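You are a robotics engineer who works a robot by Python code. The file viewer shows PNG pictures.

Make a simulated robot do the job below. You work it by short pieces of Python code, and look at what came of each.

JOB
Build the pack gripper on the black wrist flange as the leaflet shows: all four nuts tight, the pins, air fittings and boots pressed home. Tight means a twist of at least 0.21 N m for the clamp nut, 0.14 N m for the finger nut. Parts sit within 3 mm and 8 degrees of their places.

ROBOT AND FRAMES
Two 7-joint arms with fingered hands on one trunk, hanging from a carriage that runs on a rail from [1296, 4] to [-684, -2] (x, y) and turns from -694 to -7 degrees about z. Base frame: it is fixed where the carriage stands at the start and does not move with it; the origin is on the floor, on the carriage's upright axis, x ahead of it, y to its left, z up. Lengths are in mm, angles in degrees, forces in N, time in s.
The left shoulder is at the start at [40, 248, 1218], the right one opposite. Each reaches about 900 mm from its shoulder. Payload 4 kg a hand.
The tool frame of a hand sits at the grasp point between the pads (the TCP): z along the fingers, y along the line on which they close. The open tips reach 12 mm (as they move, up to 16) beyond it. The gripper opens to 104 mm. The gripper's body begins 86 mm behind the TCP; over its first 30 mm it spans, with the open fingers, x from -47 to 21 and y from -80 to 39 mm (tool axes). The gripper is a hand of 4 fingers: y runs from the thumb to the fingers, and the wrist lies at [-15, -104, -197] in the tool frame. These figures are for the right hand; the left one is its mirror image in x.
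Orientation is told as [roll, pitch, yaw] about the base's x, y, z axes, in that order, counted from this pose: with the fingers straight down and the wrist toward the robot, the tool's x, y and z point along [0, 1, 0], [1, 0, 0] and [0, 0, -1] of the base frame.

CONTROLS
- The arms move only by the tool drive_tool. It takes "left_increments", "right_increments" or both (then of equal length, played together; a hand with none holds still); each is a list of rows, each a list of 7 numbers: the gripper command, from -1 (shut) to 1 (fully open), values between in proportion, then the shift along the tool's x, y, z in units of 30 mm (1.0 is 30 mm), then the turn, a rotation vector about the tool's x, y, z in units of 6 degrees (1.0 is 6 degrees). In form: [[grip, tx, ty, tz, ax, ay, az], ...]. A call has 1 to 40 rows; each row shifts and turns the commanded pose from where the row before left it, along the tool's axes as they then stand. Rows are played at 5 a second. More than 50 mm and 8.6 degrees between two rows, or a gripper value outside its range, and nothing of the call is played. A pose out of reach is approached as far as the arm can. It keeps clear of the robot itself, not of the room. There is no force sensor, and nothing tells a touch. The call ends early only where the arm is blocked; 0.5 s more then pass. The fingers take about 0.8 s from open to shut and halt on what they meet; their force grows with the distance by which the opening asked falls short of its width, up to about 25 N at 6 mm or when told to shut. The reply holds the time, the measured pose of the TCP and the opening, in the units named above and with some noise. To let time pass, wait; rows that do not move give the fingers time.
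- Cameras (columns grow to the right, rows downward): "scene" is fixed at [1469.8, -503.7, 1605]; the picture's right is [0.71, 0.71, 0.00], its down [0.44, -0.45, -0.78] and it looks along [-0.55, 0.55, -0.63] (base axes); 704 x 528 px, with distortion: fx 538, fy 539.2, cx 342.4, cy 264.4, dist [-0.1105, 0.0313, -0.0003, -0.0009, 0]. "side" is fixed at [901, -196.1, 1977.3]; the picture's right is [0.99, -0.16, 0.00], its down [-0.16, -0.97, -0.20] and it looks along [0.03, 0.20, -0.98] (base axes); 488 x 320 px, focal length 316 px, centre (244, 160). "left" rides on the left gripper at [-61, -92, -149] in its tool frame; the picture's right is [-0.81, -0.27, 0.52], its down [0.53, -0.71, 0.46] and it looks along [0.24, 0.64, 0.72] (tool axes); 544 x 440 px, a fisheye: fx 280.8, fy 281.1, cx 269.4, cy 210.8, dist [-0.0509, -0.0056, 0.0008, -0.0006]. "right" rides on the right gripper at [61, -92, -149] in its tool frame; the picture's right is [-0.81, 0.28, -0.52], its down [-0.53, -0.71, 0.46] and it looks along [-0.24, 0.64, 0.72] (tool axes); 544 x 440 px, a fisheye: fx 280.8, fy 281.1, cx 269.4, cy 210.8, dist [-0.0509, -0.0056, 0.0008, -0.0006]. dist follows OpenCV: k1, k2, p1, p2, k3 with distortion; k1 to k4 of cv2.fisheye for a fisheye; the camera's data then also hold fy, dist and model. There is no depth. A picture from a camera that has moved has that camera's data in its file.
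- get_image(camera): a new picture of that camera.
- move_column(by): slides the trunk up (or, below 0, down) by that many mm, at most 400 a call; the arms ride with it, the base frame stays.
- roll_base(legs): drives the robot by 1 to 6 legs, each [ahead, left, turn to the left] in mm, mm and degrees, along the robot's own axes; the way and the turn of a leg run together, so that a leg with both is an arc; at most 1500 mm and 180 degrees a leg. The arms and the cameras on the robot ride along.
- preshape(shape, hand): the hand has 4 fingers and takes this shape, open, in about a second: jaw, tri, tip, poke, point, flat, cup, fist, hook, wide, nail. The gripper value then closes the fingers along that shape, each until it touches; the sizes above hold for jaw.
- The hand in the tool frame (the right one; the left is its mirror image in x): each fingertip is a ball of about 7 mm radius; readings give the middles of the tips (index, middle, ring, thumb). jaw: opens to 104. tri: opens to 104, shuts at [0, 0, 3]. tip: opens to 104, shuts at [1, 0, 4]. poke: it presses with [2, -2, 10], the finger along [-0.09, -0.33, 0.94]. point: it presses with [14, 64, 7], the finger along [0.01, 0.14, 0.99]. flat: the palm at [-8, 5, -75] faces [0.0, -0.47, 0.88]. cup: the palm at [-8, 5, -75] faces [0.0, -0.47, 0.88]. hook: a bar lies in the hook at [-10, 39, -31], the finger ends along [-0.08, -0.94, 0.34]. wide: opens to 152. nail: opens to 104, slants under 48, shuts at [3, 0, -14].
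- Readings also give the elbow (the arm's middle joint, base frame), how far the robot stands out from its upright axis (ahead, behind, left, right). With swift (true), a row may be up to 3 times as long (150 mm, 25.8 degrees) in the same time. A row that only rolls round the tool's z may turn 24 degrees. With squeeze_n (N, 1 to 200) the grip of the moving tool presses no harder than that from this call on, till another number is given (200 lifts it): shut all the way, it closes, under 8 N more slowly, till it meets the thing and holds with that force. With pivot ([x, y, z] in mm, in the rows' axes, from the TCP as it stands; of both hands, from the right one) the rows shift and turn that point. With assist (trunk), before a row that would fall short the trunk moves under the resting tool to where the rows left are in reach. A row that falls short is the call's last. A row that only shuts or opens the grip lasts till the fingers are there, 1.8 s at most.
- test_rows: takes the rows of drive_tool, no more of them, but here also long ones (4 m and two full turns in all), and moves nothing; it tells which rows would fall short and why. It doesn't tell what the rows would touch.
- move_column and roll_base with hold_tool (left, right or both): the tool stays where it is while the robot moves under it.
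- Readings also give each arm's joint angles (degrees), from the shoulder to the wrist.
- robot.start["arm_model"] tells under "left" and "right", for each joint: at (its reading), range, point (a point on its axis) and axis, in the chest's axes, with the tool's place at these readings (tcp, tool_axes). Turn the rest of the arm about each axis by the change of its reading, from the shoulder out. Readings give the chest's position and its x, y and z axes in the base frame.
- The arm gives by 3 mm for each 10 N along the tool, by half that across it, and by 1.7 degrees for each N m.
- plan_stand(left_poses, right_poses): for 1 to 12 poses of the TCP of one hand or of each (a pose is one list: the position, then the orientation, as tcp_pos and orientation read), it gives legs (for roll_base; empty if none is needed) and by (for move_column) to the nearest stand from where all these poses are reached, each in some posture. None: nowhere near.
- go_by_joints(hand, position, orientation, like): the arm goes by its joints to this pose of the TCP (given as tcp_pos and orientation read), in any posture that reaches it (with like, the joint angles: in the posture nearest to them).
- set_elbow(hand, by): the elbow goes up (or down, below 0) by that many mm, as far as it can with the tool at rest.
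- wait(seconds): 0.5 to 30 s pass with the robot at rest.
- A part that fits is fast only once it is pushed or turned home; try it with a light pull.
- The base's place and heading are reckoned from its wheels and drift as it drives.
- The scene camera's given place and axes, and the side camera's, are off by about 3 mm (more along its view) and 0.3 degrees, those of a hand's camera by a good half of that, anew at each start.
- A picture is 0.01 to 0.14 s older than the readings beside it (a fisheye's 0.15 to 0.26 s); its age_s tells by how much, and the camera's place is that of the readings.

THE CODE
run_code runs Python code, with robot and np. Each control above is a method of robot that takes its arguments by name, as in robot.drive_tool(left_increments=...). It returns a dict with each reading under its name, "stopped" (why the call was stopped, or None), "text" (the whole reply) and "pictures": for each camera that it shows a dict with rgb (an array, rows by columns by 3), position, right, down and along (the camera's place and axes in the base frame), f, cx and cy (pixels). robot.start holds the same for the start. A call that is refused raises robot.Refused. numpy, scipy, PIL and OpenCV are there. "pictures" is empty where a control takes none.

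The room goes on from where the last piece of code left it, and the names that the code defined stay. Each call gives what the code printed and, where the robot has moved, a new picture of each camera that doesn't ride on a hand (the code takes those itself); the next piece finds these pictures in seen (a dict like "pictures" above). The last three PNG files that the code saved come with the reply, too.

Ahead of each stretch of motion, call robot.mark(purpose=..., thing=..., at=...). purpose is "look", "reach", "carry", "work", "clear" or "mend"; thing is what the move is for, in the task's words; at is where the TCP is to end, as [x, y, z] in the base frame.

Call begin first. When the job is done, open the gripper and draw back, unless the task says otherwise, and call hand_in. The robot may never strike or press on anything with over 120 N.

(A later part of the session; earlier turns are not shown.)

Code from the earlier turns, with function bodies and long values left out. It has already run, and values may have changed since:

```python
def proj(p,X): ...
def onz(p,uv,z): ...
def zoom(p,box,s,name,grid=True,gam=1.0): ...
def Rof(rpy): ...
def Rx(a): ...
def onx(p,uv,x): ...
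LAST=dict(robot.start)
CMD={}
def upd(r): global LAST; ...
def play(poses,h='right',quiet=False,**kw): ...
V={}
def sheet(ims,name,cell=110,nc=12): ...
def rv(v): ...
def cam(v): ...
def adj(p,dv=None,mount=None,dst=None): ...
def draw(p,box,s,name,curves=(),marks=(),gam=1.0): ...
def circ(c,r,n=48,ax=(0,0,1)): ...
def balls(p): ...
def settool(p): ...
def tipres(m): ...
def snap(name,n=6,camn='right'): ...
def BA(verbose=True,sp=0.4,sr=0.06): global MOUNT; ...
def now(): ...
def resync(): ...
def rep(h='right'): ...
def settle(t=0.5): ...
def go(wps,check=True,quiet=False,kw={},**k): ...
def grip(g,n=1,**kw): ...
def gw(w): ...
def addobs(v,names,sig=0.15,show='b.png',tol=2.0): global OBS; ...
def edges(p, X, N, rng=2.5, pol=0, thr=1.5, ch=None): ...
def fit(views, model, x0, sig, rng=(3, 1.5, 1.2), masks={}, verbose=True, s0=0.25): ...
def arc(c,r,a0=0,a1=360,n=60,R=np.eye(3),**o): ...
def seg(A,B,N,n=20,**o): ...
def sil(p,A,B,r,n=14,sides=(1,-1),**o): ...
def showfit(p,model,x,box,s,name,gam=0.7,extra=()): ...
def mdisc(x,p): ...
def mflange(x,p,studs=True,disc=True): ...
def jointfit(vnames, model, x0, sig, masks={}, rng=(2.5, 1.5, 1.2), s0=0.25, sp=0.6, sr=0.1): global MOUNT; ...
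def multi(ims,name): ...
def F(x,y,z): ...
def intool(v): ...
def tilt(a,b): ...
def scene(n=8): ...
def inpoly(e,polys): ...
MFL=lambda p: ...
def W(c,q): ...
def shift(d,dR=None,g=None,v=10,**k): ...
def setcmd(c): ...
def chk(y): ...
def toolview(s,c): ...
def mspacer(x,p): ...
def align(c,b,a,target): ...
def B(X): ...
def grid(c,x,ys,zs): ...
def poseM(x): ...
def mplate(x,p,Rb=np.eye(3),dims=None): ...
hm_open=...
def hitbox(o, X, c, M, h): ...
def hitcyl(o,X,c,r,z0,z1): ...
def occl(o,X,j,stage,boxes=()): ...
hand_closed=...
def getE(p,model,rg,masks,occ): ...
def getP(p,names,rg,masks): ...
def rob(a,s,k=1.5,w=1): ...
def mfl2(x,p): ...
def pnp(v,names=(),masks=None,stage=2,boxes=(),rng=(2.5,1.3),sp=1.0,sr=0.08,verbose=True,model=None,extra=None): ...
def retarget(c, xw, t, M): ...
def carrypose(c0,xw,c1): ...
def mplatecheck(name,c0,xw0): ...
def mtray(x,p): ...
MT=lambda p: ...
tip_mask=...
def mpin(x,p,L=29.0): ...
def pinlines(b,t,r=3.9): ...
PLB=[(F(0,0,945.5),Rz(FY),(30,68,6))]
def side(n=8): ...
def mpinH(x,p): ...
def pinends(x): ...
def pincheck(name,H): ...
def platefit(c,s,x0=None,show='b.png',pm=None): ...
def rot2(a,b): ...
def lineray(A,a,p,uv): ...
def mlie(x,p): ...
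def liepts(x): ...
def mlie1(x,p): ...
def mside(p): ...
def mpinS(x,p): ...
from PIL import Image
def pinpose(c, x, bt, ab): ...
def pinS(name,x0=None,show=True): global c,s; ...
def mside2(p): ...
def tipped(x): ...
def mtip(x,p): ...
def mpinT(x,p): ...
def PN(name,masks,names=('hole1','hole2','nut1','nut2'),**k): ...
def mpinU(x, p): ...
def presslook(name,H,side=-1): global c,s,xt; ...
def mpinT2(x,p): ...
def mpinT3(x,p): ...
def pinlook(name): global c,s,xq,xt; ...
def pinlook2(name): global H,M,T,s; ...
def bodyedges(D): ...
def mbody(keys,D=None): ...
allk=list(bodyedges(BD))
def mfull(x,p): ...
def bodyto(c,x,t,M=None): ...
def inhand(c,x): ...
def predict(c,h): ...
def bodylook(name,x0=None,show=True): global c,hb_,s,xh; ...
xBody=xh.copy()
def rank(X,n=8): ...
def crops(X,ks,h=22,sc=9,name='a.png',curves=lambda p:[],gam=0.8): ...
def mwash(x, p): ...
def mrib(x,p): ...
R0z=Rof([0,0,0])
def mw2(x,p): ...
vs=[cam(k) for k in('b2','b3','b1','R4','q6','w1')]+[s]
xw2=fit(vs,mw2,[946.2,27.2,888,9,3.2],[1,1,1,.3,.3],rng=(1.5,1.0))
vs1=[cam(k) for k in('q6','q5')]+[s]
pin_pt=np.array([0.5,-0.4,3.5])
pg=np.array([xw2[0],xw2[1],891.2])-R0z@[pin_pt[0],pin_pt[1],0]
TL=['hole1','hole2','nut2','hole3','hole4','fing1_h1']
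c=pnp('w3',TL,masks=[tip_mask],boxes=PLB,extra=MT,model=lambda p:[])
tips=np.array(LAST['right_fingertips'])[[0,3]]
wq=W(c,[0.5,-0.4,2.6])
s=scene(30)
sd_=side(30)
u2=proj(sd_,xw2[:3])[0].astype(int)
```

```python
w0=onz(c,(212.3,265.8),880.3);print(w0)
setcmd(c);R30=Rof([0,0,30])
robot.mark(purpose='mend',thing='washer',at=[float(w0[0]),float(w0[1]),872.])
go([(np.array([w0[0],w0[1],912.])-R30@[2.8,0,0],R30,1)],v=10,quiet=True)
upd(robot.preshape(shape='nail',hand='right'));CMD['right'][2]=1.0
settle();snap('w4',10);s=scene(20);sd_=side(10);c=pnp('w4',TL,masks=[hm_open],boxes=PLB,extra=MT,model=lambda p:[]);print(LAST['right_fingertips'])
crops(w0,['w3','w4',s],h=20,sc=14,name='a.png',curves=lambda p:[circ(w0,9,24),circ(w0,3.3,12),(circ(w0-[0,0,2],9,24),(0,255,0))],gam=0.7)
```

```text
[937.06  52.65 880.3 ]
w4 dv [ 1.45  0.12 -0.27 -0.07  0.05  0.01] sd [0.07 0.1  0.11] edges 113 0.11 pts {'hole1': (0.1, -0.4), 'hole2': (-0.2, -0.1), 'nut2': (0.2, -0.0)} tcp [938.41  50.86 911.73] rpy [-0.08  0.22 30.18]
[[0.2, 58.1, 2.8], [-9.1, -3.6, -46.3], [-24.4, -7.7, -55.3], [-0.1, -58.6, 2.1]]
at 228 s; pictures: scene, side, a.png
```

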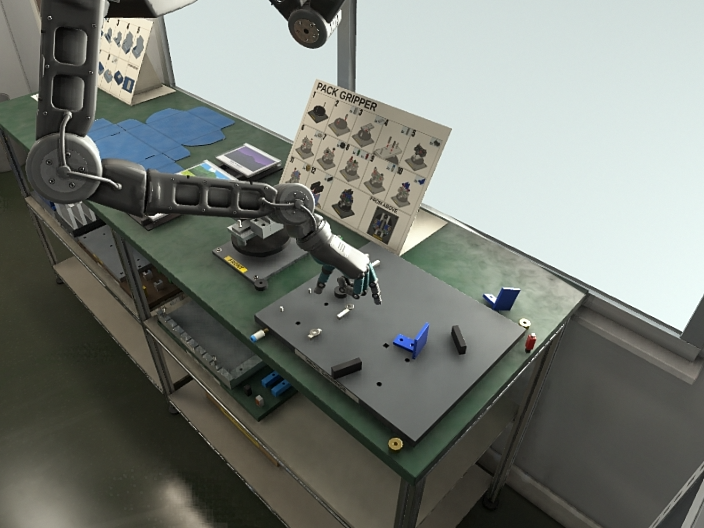

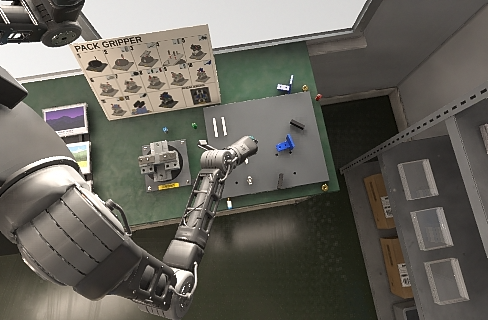

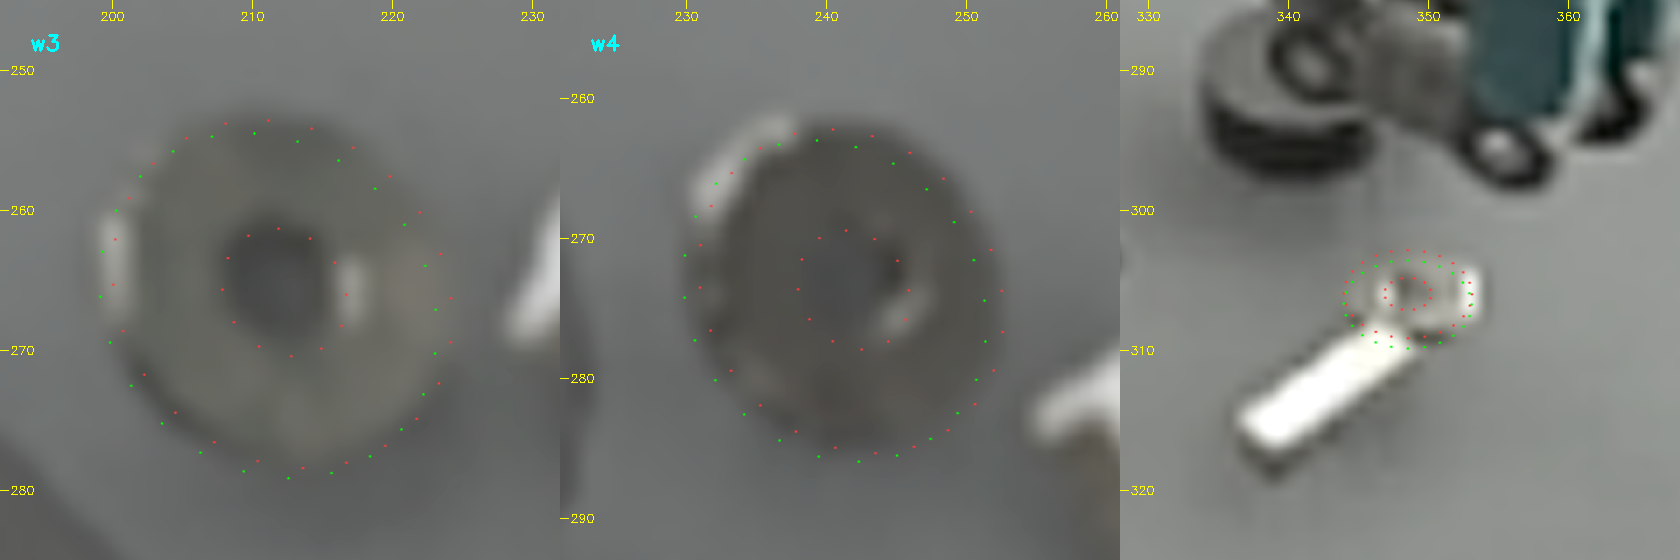

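```python
setcmd(c);w0=np.array([937.1,52.7,878.3]);pg=w0-R30@[2.7,-0.6,0]
go([(pg+[0,0,18],R30,gw(40)),(pg+[0,0,6],R30,gw(28)),(pg+[0,0,-1],R30,gw(28))],v=8,quiet=True,kw=dict(squeeze_n=5));settle()
snap('w5',10);s=scene(12);c=pnp('w5',TL,masks=[hand_closed],boxes=PLB,extra=MT,model=lambda p:[]);tips=np.array(LAST['right_fingertips'])[[0,3]];print(tips,c['R'].T@(w0-c['tcp']))
multi([draw(c,(225,205,325,315),7.5,'a.png',[circ(w0+[0,0,2.7],9,30),circ(w0+[0,0,2.7],3.3,14)],marks=[W(c,q) for q in tips],gam=0.7),draw(s,(325,280,370,325),17,'a.png',[circ(w0+[0,0,2.7],9,30)],marks=[W(c,q) for q in tips],gam=0.7)],'a.png')
```

```text
w5 dv [ 1.28  0.82 -0.51  0.07  0.07  0.02] sd [0.06 0.1  0.11] edges 104 0.13 pts {'hole1': (-0.0, -0.4), 'nut2': (0.3, 0.0)} tcp [938.32  50.91 877.62] rpy [-0.07 -0.07 29.94]
[[  1.4  19.7 -14.3]
 [  2.1 -22.2 -15.5]] [ 2.16 -0.17 -0.69]
at 232 s; pictures: scene, side, a.png
```

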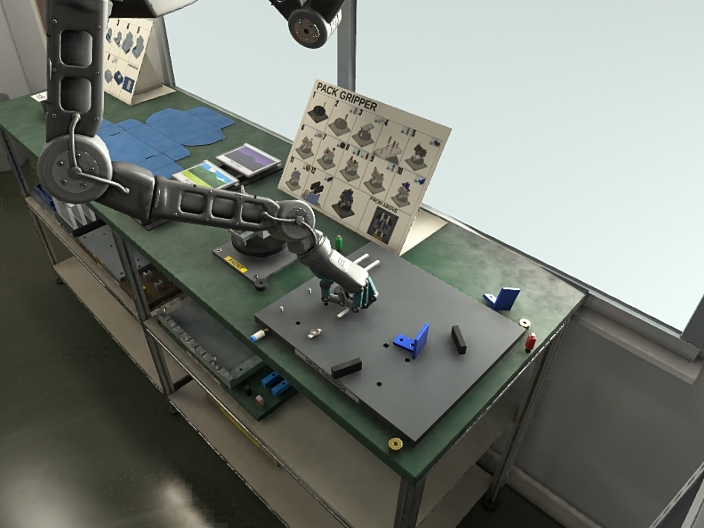

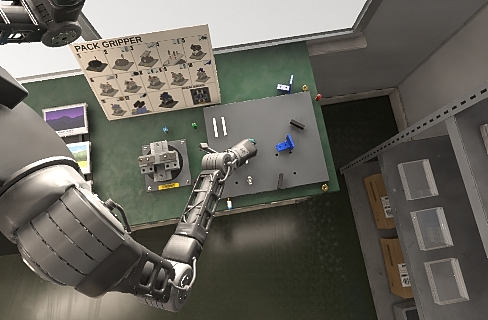

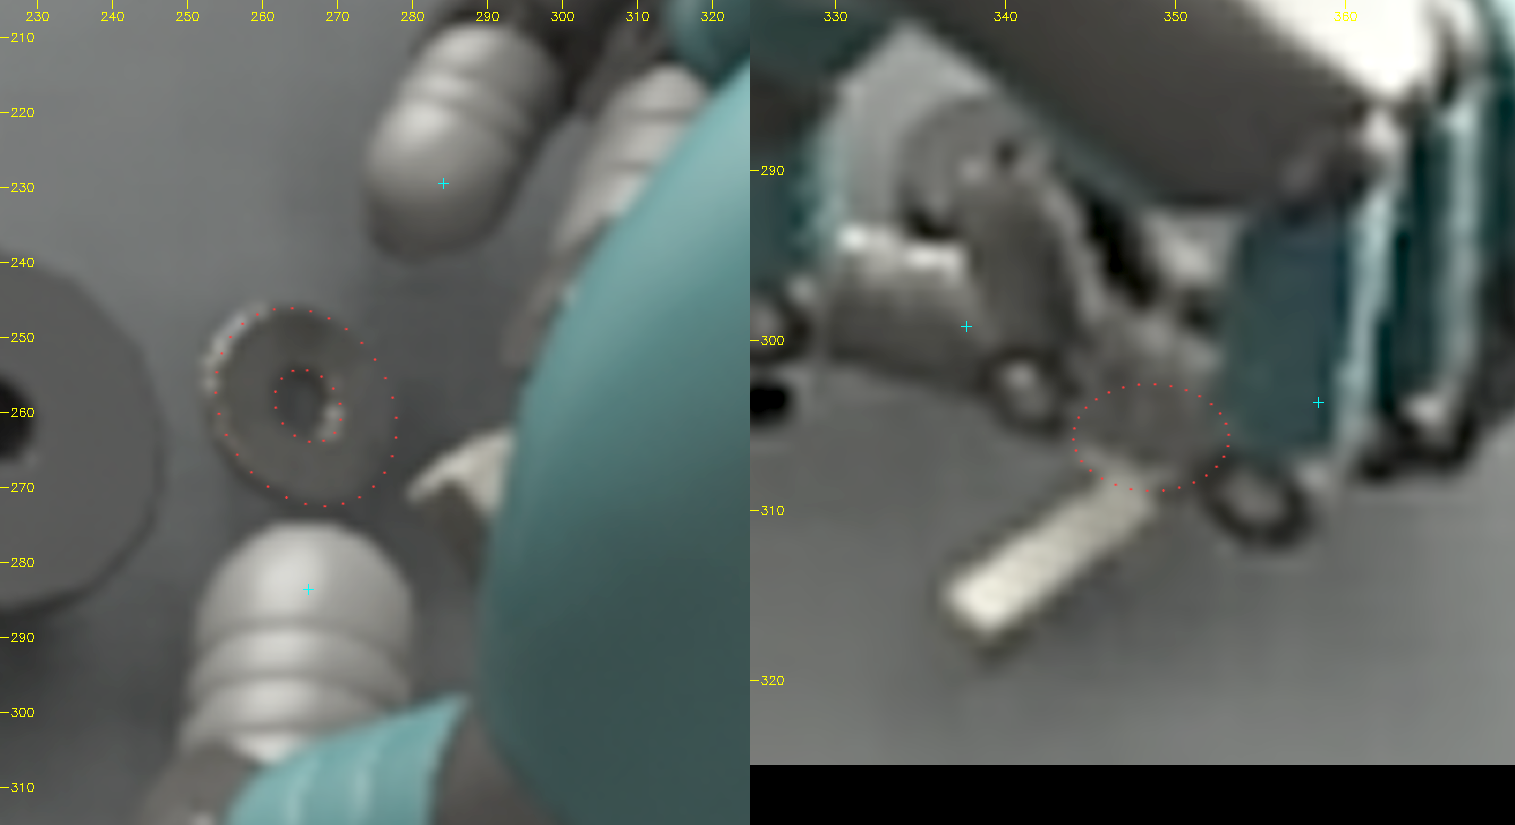

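```python
p0=CMD['right'][0].copy();d=R30@[0,0.4,0]
play([(p0+d+[0,0,-3.5],R30,gw(28)),(p0+d+[0,0,-6.6],R30,gw(28))],quiet=True);settle()
snap('w6',6);c6=pnp('w6',TL,masks=[hand_closed],boxes=PLB,extra=MT,model=lambda p:[]);print('give',c6['tcp']-CMD['right'][0],LAST['right_fingertips'])
grip(-1,1,squeeze_n=5);settle()
snap('w7',10);s=scene(12);c=pnp('w7',TL,masks=[hand_closed],boxes=PLB,extra=MT,model=lambda p:[]);tips=np.array(LAST['right_fingertips'])[[0,3]];print(tips,LAST['right_grip_width'])
multi([draw(cc,(235,215,305,305),9,'a.png',[circ(w0+[0,0,2.7],9,30),circ(w0+[0,0,2.7],3.3,14)],gam=0.7) for cc in(c6,c)],'a.png')
```

```text
w6 dv [ 1.25 -0.34 -0.79  0.05  0.01 -0.  ] sd [0.06 0.09 0.09] edges 102 0.13 pts {'hole1': (-0.1, -0.5), 'nut2': (0.1, 0.1)} tcp [938.93  51.7  870.96] rpy [ 0.03 -0.04 29.93]
give [-0.38  0.84  0.26] [[1.7, 21.3, -13.8], [-9.3, -4.1, -47.2], [-24.8, -6.7, -54.7], [2.1, -22.2, -15.5]]
w7 dv [ 1.16 -0.47 -0.82  0.05 -0.01 -0.02] sd [0.06 0.08 0.09] edges 101 0.09 pts {'hole1': (-0.1, -0.4), 'hole2': (-0.5, 0.2), 'nut2': (0.2, -0.0)} tcp [938.95  51.45 871.13] rpy [ 0.02 -0.06 29.9 ]
[[  4.3  11.8 -13.2]
 [  2.8 -14.6 -15.6]] 11.4
at 235 s; pictures: scene, side, a.png
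```

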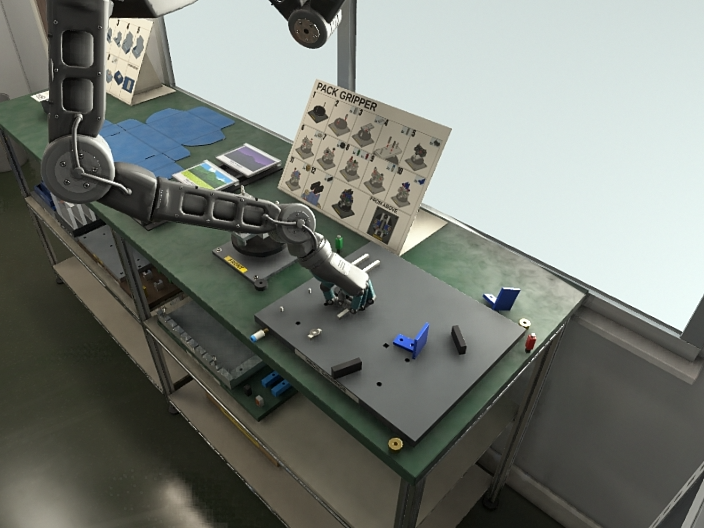

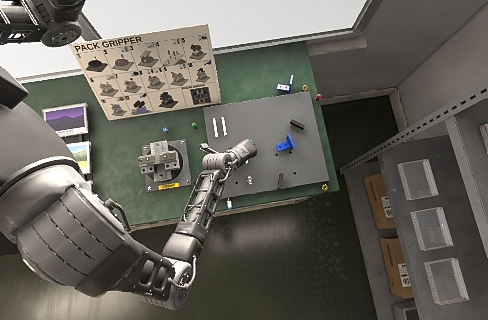

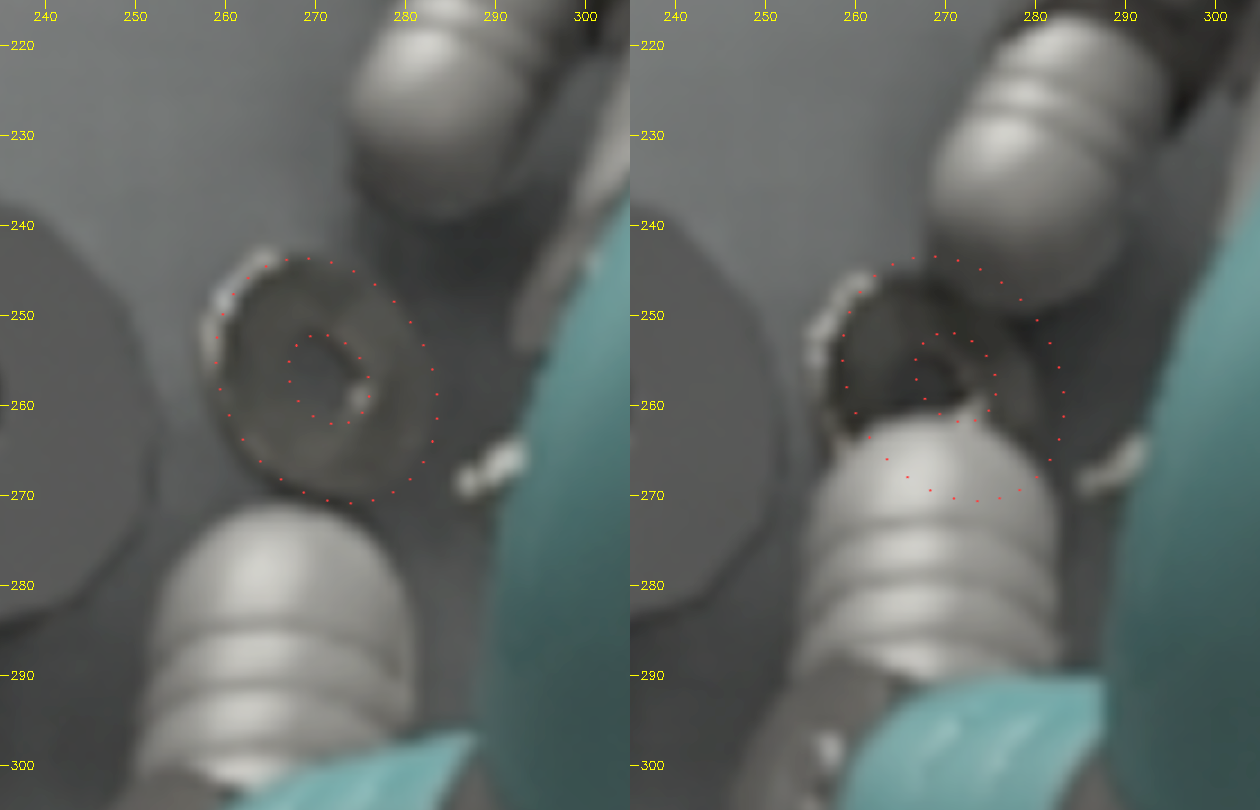

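```python
robot.mark(purpose='carry',thing='washer',at=[float(v) for v in F(0,52.05,953)])
p0=CMD['right'][0].copy();c7=c
play([(p0+[0,0,h],R30,-1) for h in(6,14,22,28)],quiet=True);settle()
snap('w8',10);s=scene(16);c=pnp('w8',TL,masks=[hand_closed],boxes=PLB,extra=MT,model=lambda p:[]);tips=np.array(LAST['right_fingertips'])[[0,3]];print(tips,LAST['right_grip_width'])
wq=W(c,[3,-3,-9.8]);u=proj(s,wq)[0].astype(int)
multi([draw(c,(240,225,300,285),13,'a.png',[circ(wq,9,30),circ(wq,3.3,14)],gam=0.7),draw(s,(u[0]-20,u[1]-22,u[0]+20,u[1]+18),19.5,'a.png',[circ(wq,9,30)],gam=0.7)],'a.png')
```

```text
w8 dv [ 1.07 -1.78 -0.19  0.05 -0.04 -0.02] sd [0.06 0.1  0.11] edges 110 0.14 pts {'hole1': (-0.1, -0.4), 'hole2': (-0.2, 0.1), 'nut2': (0.2, 0.1)} tcp [939.    51.29 898.86] rpy [-0.03  0.01 29.92]
[[  4.3  11.8 -13.2]
 [  2.8 -14.6 -15.6]] 11.3
at 237 s; pictures: scene, side, a.png
```

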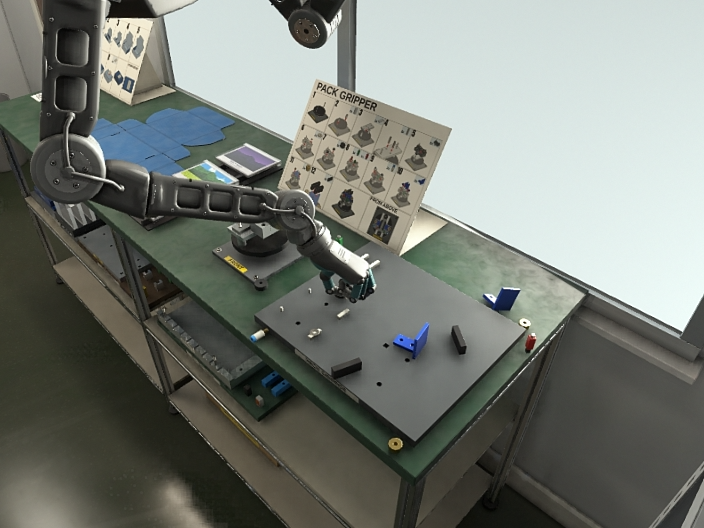

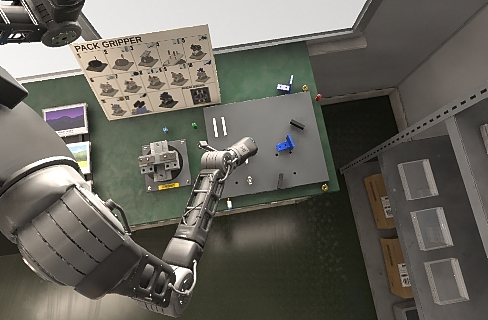

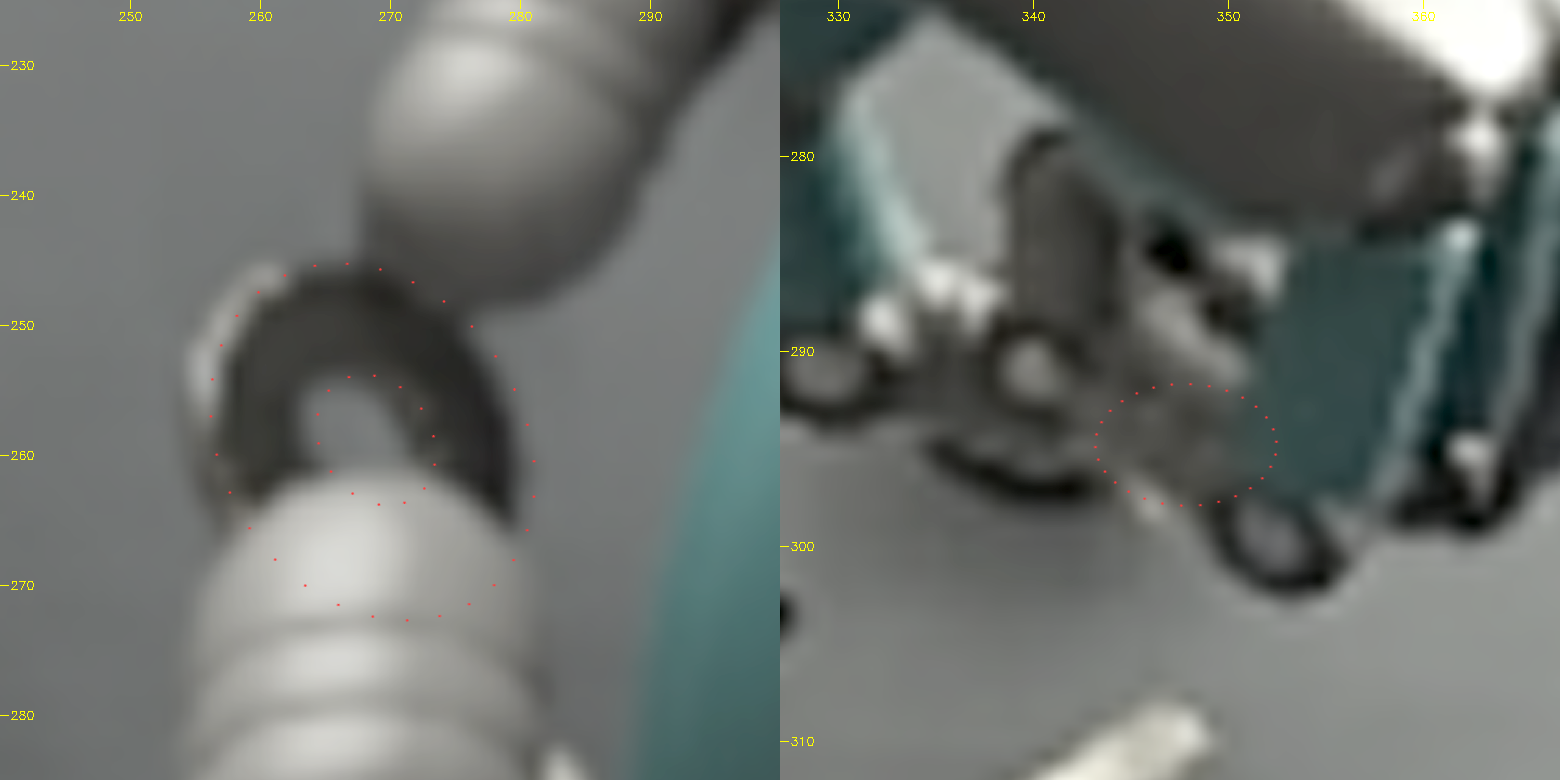

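```python
WT=2.7
def mwh(x,p,ro=8.95,ri=3.3):
    # x: mid-plane centre, tilt about x,y ; up = -z for tool views (sgn)
    sg=mwh.sg;cc=np.array(x[:3]);M=tilt(x[3],x[4])@(np.eye(3) if sg>0 else Rx(180));n=M[:,2];v=M.T@(p['position']-cc);az=np.degrees(np.arctan2(v[1],v[0]));t=cc+n*WT/2;b=cc-n*WT/2
    return [arc(t,ro,az+95,az+265,26,M,pol=1,thr=3),arc(t,ro,az-85,az+85,26,M,pol=1,thr=3),arc(t,ri,az-85,az+85,14,M,pol=-1,thr=3),arc(t,ri,az+95,az+265,14,M,pol=-1,thr=3)]
mwh.sg=-1
nailm=[(254,275),(257,266),(262,261.5),(268,260),(275,261),(281,266),(285,280),(254,290)];idxm=[(266,238),(267,247),(272,250),(278,251),(290,245),(290,230)]
t8=intool('w8')
xw=fit([t8],mwh,[3.5,-2.5,-8.6,0,0],[1.5,1.5,0.4,5,12],masks={0:[nailm,idxm]},rng=(2,1.3,1.0))
t7=intool('w7');mwh.sg=-1
multi([showfit(t8,mwh,xw,(245,235,290,280),16,'a.png',0.7),showfit(t7,mwh,xw,(245,235,290,280),16,'a.png',0.7)],'a.png')
print(c7['R'].T@(np.array([937,52,879.65])-c7['tcp']))
q=toolview(s,c)
for nm,uv,xx in(('ringDIP',(340.2,291),-33),('ringPIP',(353,299.5),-35),('thumbIP',(329.5,291.3),-5),('midPIP',(362,297),-12)): print(nm,onx(q,uv,xx))
```

```text
fit [ 3.26 -3.58 -8.55 -2.21  7.06] sd [0.19 0.31 0.39 2.25 1.47] n [12, 13, 3, 2] med|r| [0.1, 0.1, 0.79, 0.56]
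[ 1.45 -1.4  -8.52]
ringDIP [-33.    -8.52 -49.13]
ringPIP [-35.    16.51 -35.7 ]
thumbIP [ -5.   -37.42 -17.61]
midPIP [-12.    28.45 -24.54]
at 237 s; pictures: a.png
```

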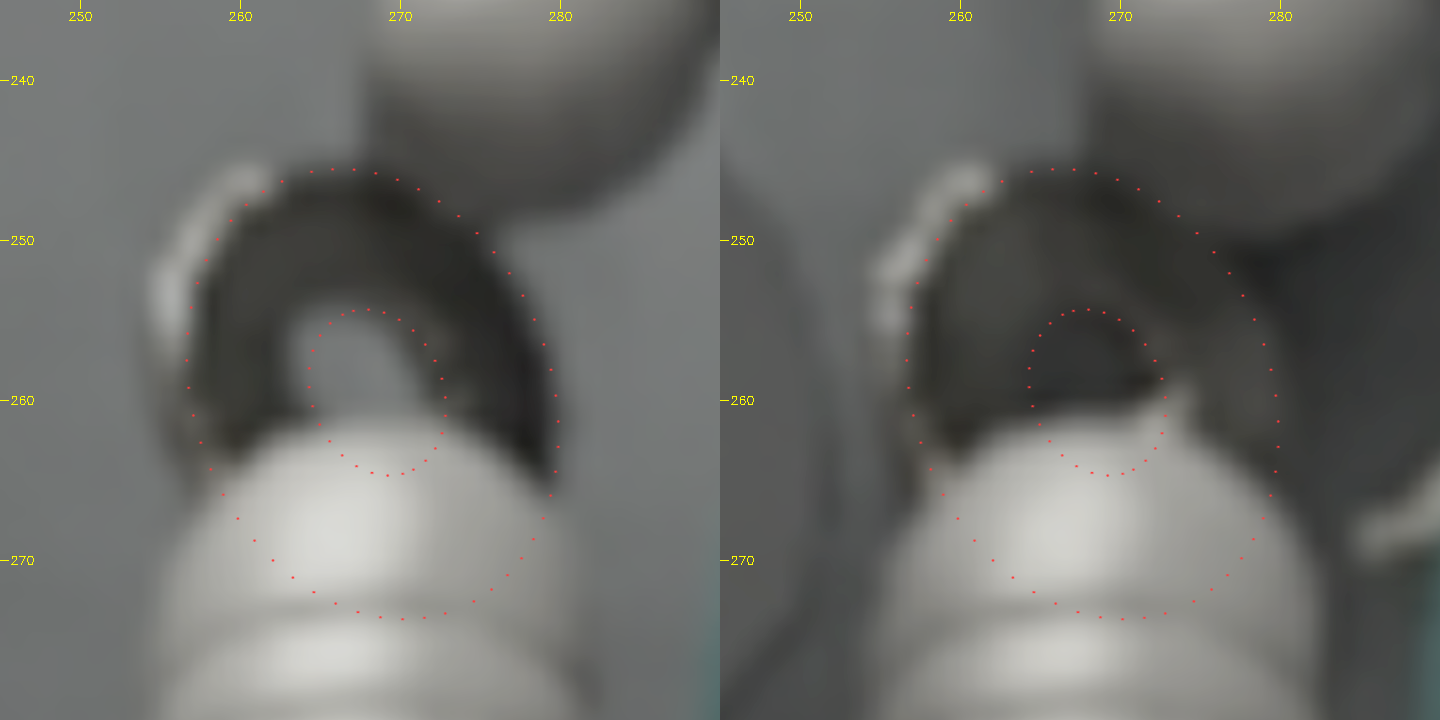

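```python
setcmd(c);R33=Rof([0,0,32]);wt=np.array([3.3,-3.6,-8.8])
SB=F(0,52.05,975.3);SF=F(0,-52.05,975.3)
pg=SB+[0,0,5.5]-R33@wt
go([(np.array([905,72,955.]),R33,-1),(np.array([790,122,985.]),R33,-1),(pg+[25,8,6],R33,-1),(pg,R33,-1)],v=28,quiet=True);settle()
BB=lambda x:[(poseM(x)[0]+poseM(x)[1]@np.array(o,float),poseM(x)[1],h) for o,h in(([0,0,20],(61,17,22)),([0,-27,13],(61,12,14)),([0,0,4],(14,65,5)),([50,0,52],(4,4,14)),([-50,0,52],(4,4,14)))]
PLB=PLB[:1]+BB(xBody)
snap('w9',10);s=scene(16);c=PN('w9',[hand_closed])
wq=W(c,wt);print('washer-stud',wq-SB,LAST['right_fingertips']);u=proj(s,wq)[0].astype(int)
mwh.sg=-1;xw=fit([intool('w9')],lambda x,p:mwh(x,p,ri=4.1),xw,[1.5,1.5,0.4,5,12],masks={0:[nailm,idxm]},rng=(1.3,1.0))
multi([draw(c,(235,225,300,290),12,'a.png',[circ(wq+[0,0,1.35],9,30),(circ(SB,2.8,14),(0,255,0))],gam=0.7),draw(s,(u[0]-20,u[1]-22,u[0]+20,u[1]+18),19.5,'a.png',[circ(wq,9,30),(circ(SB,2.8,14),(0,255,0))],gam=0.7)],'a.png')
showfit(c,mbody(allk),xBody,(100,130,400,430),3.5,'b.png',0.8);
```

```text
w9 dv [ 1.35 -0.86 -1.37 -0.    0.01 -0.02] sd [0.15 0.16 0.41] edges 105 0.13 pts {} tcp [666.31 107.63 971.04] rpy [ 0.04 -0.15 31.65]
washer-stud [1.18 0.84 4.53] [[4.3, 11.8, -13.2], [-8.8, -2.5, -57.1], [-24.9, -5.1, -63.3], [2.8, -14.6, -15.6]]
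fit [ 3.32 -3.5  -8.53 -2.12  6.77] sd [0.2  0.31 0.39 2.15 1.64] n [12, 13, 6, 4] med|r| [0.17, 0.13, 0.1, 0.67]
at 240 s; pictures: scene, side, a.png, b.png
```

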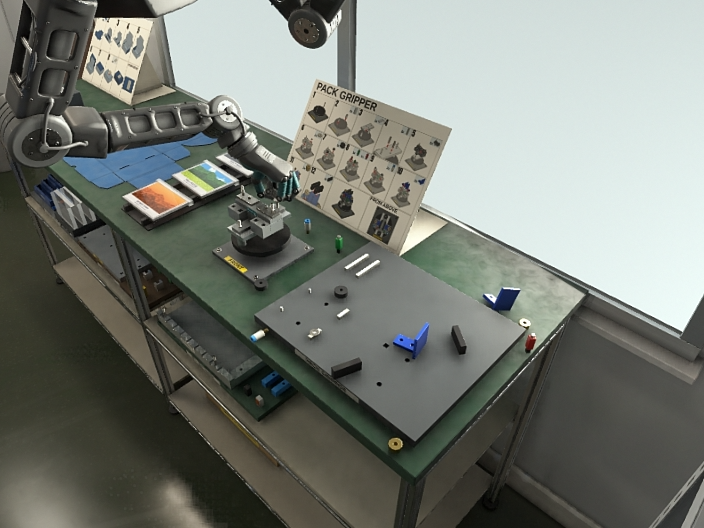

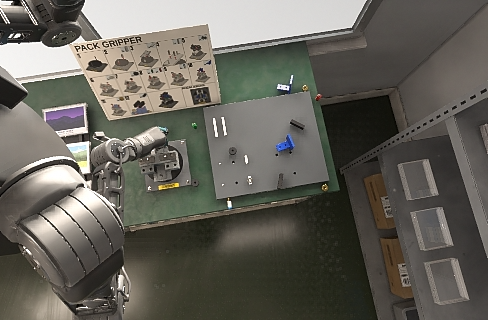

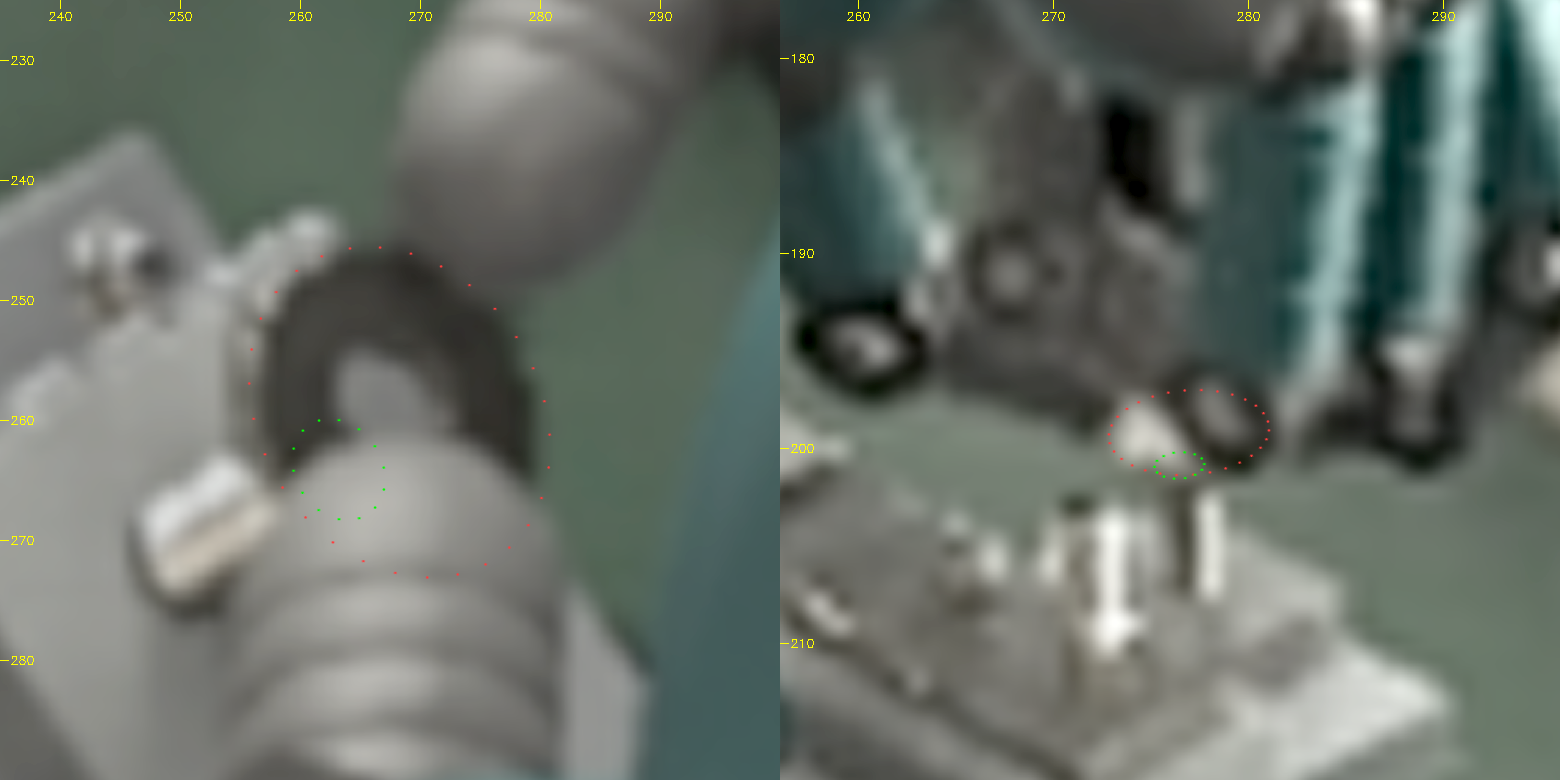

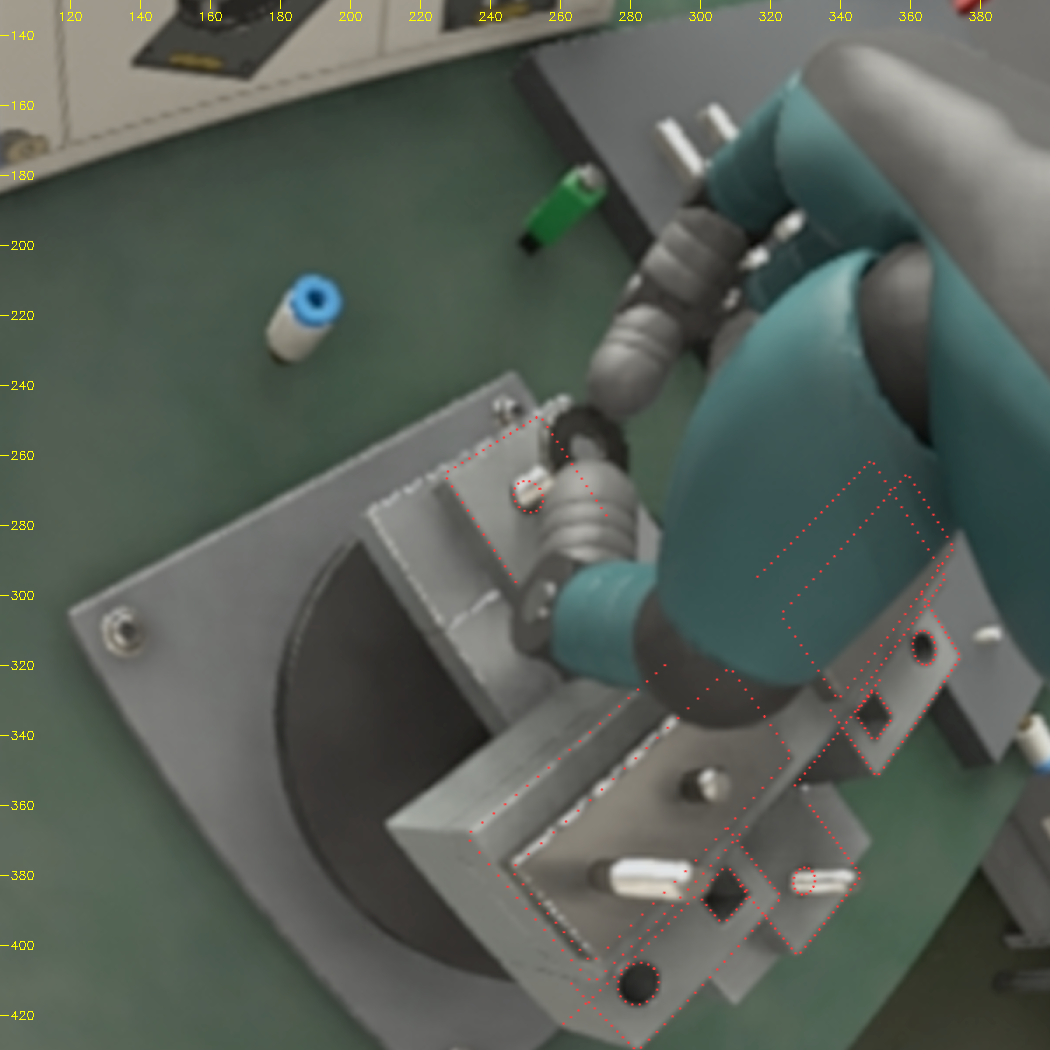

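```python
p0,R0,_=CMD['right'];d=np.array([-1.3,-0.9,0])
play([(p0+d+[0,0,-0.5],R0,-1),(p0+d+[0,0,-2.5],R0,-1),(p0+d+[0,0,-5],R0,-1),(p0+d+[0,0,-7.5],R0,-1)],quiet=True);settle()
def washlook(name,ST):
    global c,s,xw
    snap(name,10);s=scene(12);c=PN(name,[hand_closed])
    wq=W(c,wt);print('washer-stud',wq-ST,LAST['right_fingertips'],'give',c['tcp']-CMD['right'][0]);u=proj(s,wq)[0].astype(int)
    mwh.sg=-1;xw=fit([intool(name)],lambda x,p:mwh(x,p,ri=4.1),xw,[1.5,1.5,0.4,5,12],masks={0:[nailm,idxm]},rng=(1.3,1.0))
    multi([draw(c,(235,225,300,290),12,'a.png',[circ(wq+[0,0,1.35],9,30),(circ(ST,2.8,14),(0,255,0))],gam=0.7),draw(s,(u[0]-20,u[1]-22,u[0]+20,u[1]+18),19.5,'a.png',[circ(wq,9,30),(circ(ST,2.8,14),(0,255,0))],gam=0.7)],'a.png')
washlook('w10',SB)
```

```text
w10 dv [ 0.5  -1.02 -0.96 -0.    0.03 -0.01] sd [0.15 0.15 0.4 ] edges 103 0.15 pts {} tcp [664.65 106.39 963.71] rpy [ 0.05 -0.16 31.69]
washer-stud [-0.48 -0.41 -2.8 ] [[4.3, 11.8, -13.2], [-8.8, -2.5, -57.1], [-24.9, -5.1, -63.3], [2.8, -14.6, -15.6]] give [ 0.83  0.49 -0.79]
fit [ 3.55 -3.39 -8.49  0.33  4.78] sd [0.19 0.32 0.39 2.59 1.71] n [12, 10, 7, 8] med|r| [0.16, 0.2, 0.45, 0.47]
at 242 s; pictures: scene, side, a.png
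```

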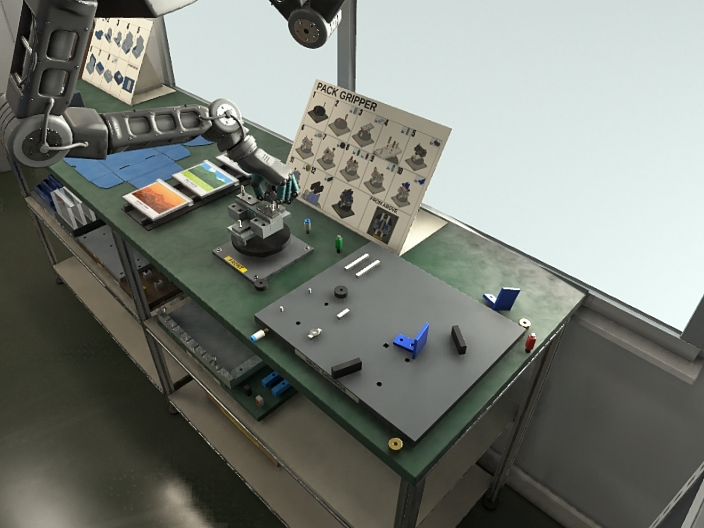

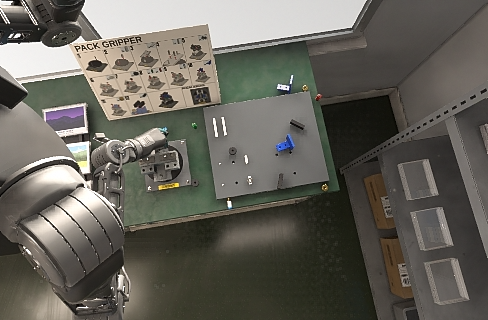

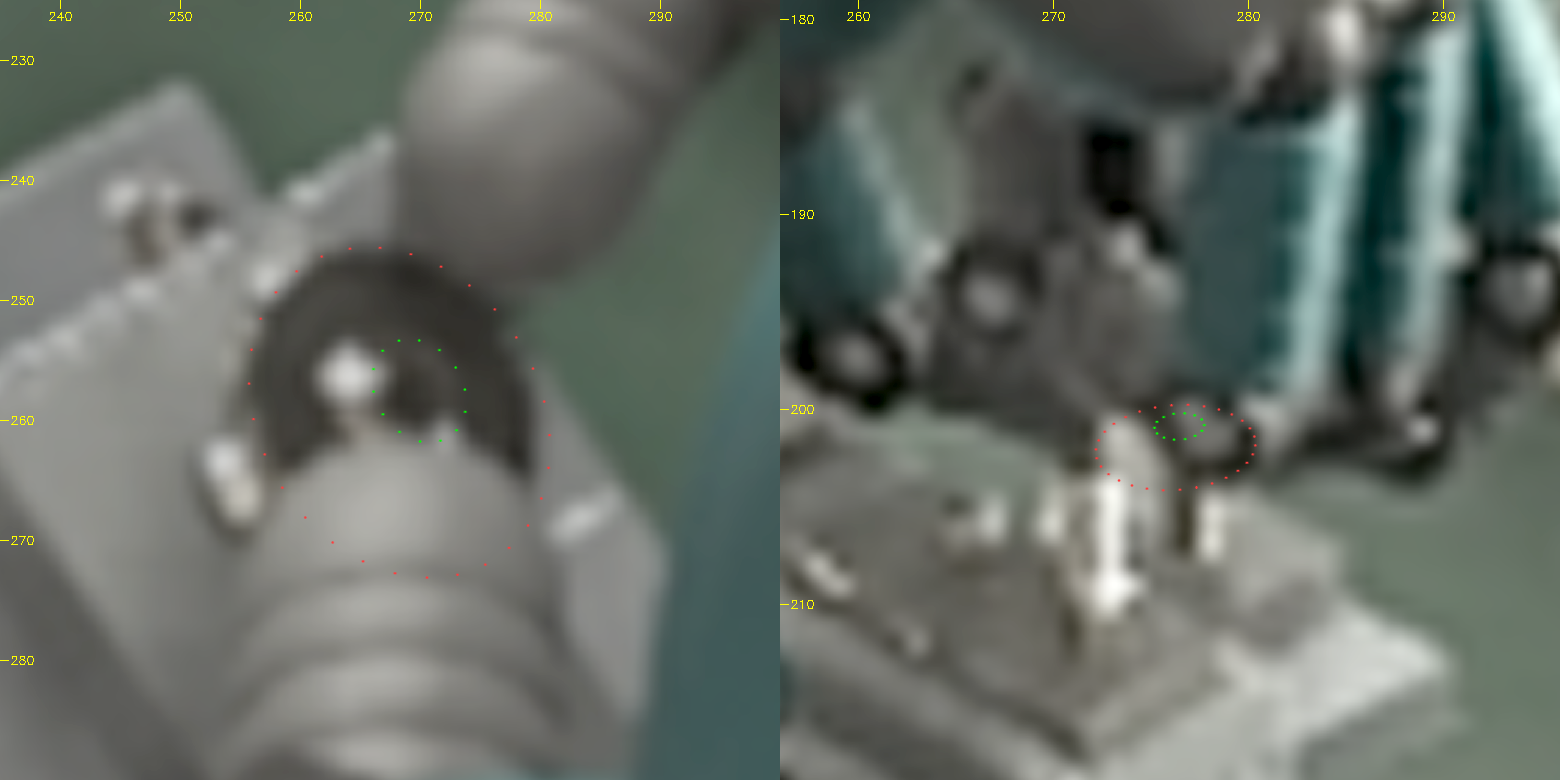

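```python
p0,R0,_=CMD['right'];d=np.array([0.3,0.25,0])
play([(p0+d+[0,0,-h],R0,-1) for h in(2.5,6,9,11)],quiet=True)
p0=CMD['right'][0].copy()
robot.mark(purpose='clear',thing='washer',at=[float(p0[0]),float(p0[1]),985.])
play([(p0,R0,gw(17)),(p0,R0,gw(22)),(p0,R0,gw(22)),(p0+[0,0,6],R0,gw(22)),(p0+[0,0,15],R0,gw(22)),(p0+[0,0,26],R0,gw(23))],quiet=True);settle()
snap('w11',8);s=scene(12);c=PN('w11',[hand_closed]);print(LAST['right_fingertips'])
wq=F(0,52.05,961.2)
crops(wq,['w11',s],h=25,sc=15,curves=lambda p:[circ(wq,9,24),(circ(SB,2.8,14),(0,255,0))],gam=0.7)
```

```text
w11 dv [ 0.58 -1.   -2.26 -0.    0.01 -0.06] sd [0.16 0.17 0.44] edges 108 0.17 pts {} tcp [664.67 106.35 979.09] rpy [ 0.08 -0.13 31.77]
[[3.2, 18.5, -12.9], [-9.3, -3.8, -47.1], [-25.1, -6.6, -55.7], [2.3, -18.9, -15.1]]
at 246 s; pictures: scene, side, a.png
```

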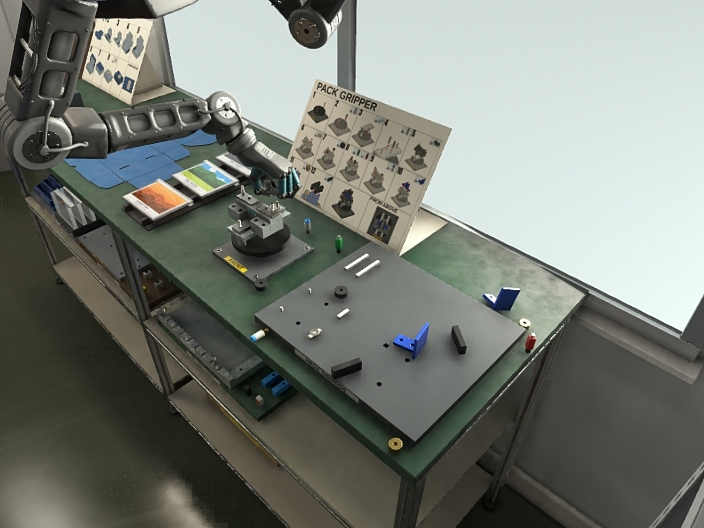

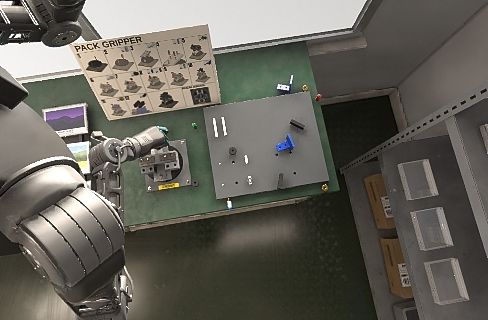

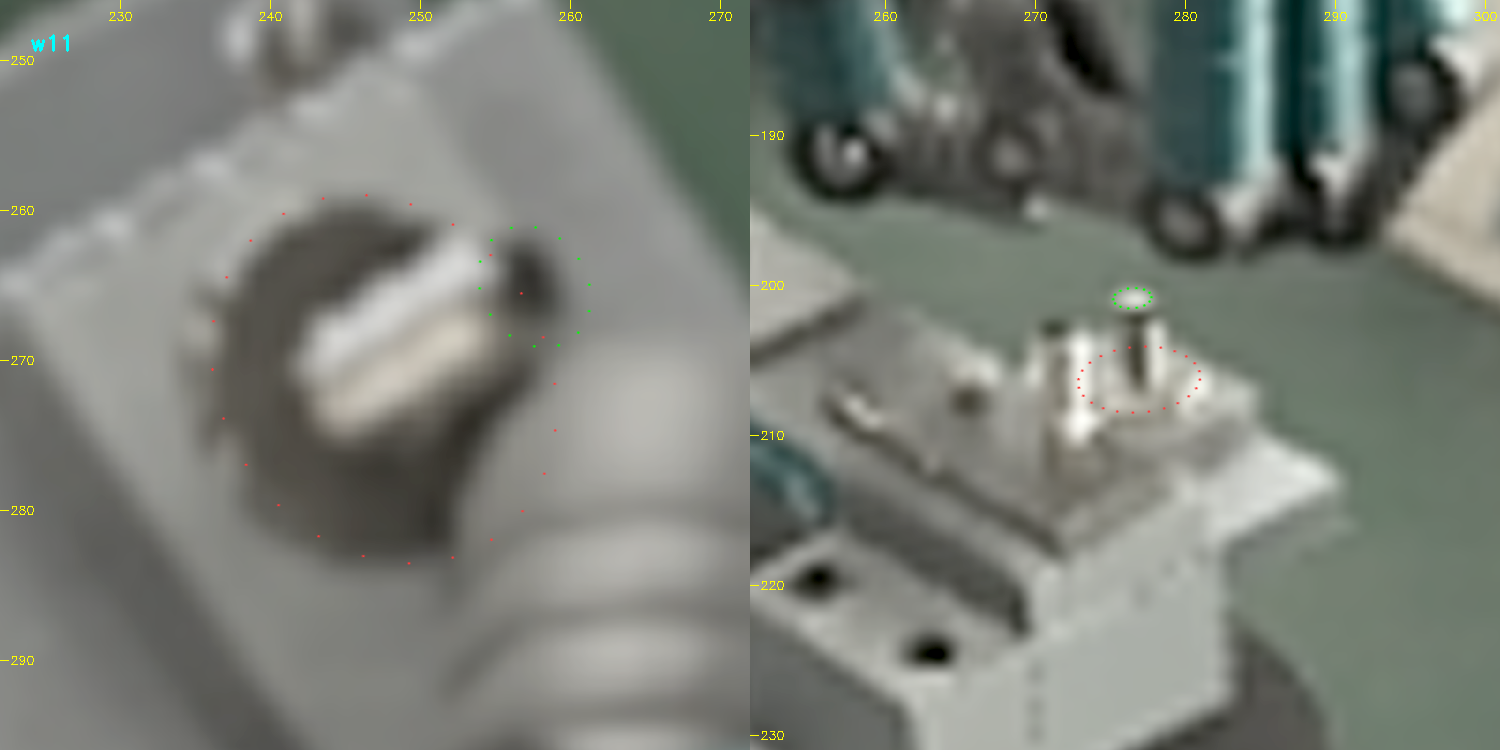

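```python
setcmd(c);w1=np.array([946.2,-48.5,886.2]);pg=w1-R0z@[2.9,-1.0,0]+[0,0,-7.3]
robot.mark(purpose='reach',thing='washer',at=[float(v) for v in pg])
go([(np.array([700,120,988.]),R33,gw(28)),(np.array([800,110,985.]),Rof([0,0,22]),gw(28)),(pg+[-12,8,40],R0z,gw(28)),(pg+[0,0,14],R0z,gw(28))],v=30,quiet=True);settle()
snap('w12',10);s=scene(12);c=pnp('w12',TL,masks=[hand_closed],boxes=PLB,extra=MT,model=lambda p:[]);tips=np.array(LAST['right_fingertips'])[[0,3]]
mwh.sg=1;x1=fit([c,cam('w3'),cam('q6'),cam('q5')],lambda x,p:mwh(x,p,ri=4.1)[::2],[946.2,-48.5,887.55,0,0],[1,1,0.2,.01,.01],rng=(1.5,1.0));print(tips,c['R'].T@(x1[:3]-c['tcp']))
crops(x1[:3],['w12','w3','q6','q5'],h=20,sc=10,curves=lambda p:[q[0] for q in mwh(x1,p,ri=4.1)],gam=0.7)
```

```text
w12 dv [ 2.45 -1.14 -0.83  0.07 -0.03 -0.02] sd [0.08 0.07 0.11] edges 90 0.1 pts {'hole1': (0.1, -0.3), 'hole2': (-0.5, -0.1), 'nut2': (-0.1, 0.2), 'hole3': (-0.2, 0.1), 'hole4': (0.3, 0.3), 'fing1_h1': (0.1, 0.1)} tcp [947.53 -51.83 893.45] rpy [-0.    0.21  0.29]
fit [946.56 -48.8  887.16  -0.     0.  ] sd [0.12 0.09 0.13 0.01 0.01] n [19, 10, 20, 13, 26, 14, 26, 9] med|r| [0.4, 0.24, 0.67, 0.24, 0.25, 0.88, 0.25, 0.76]
[[  3.2  22.6 -13.2]
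 [  2.5 -21.9 -14.5]] [ 3.03 -0.93  6.29]
at 250 s; pictures: scene, side, a.png
```

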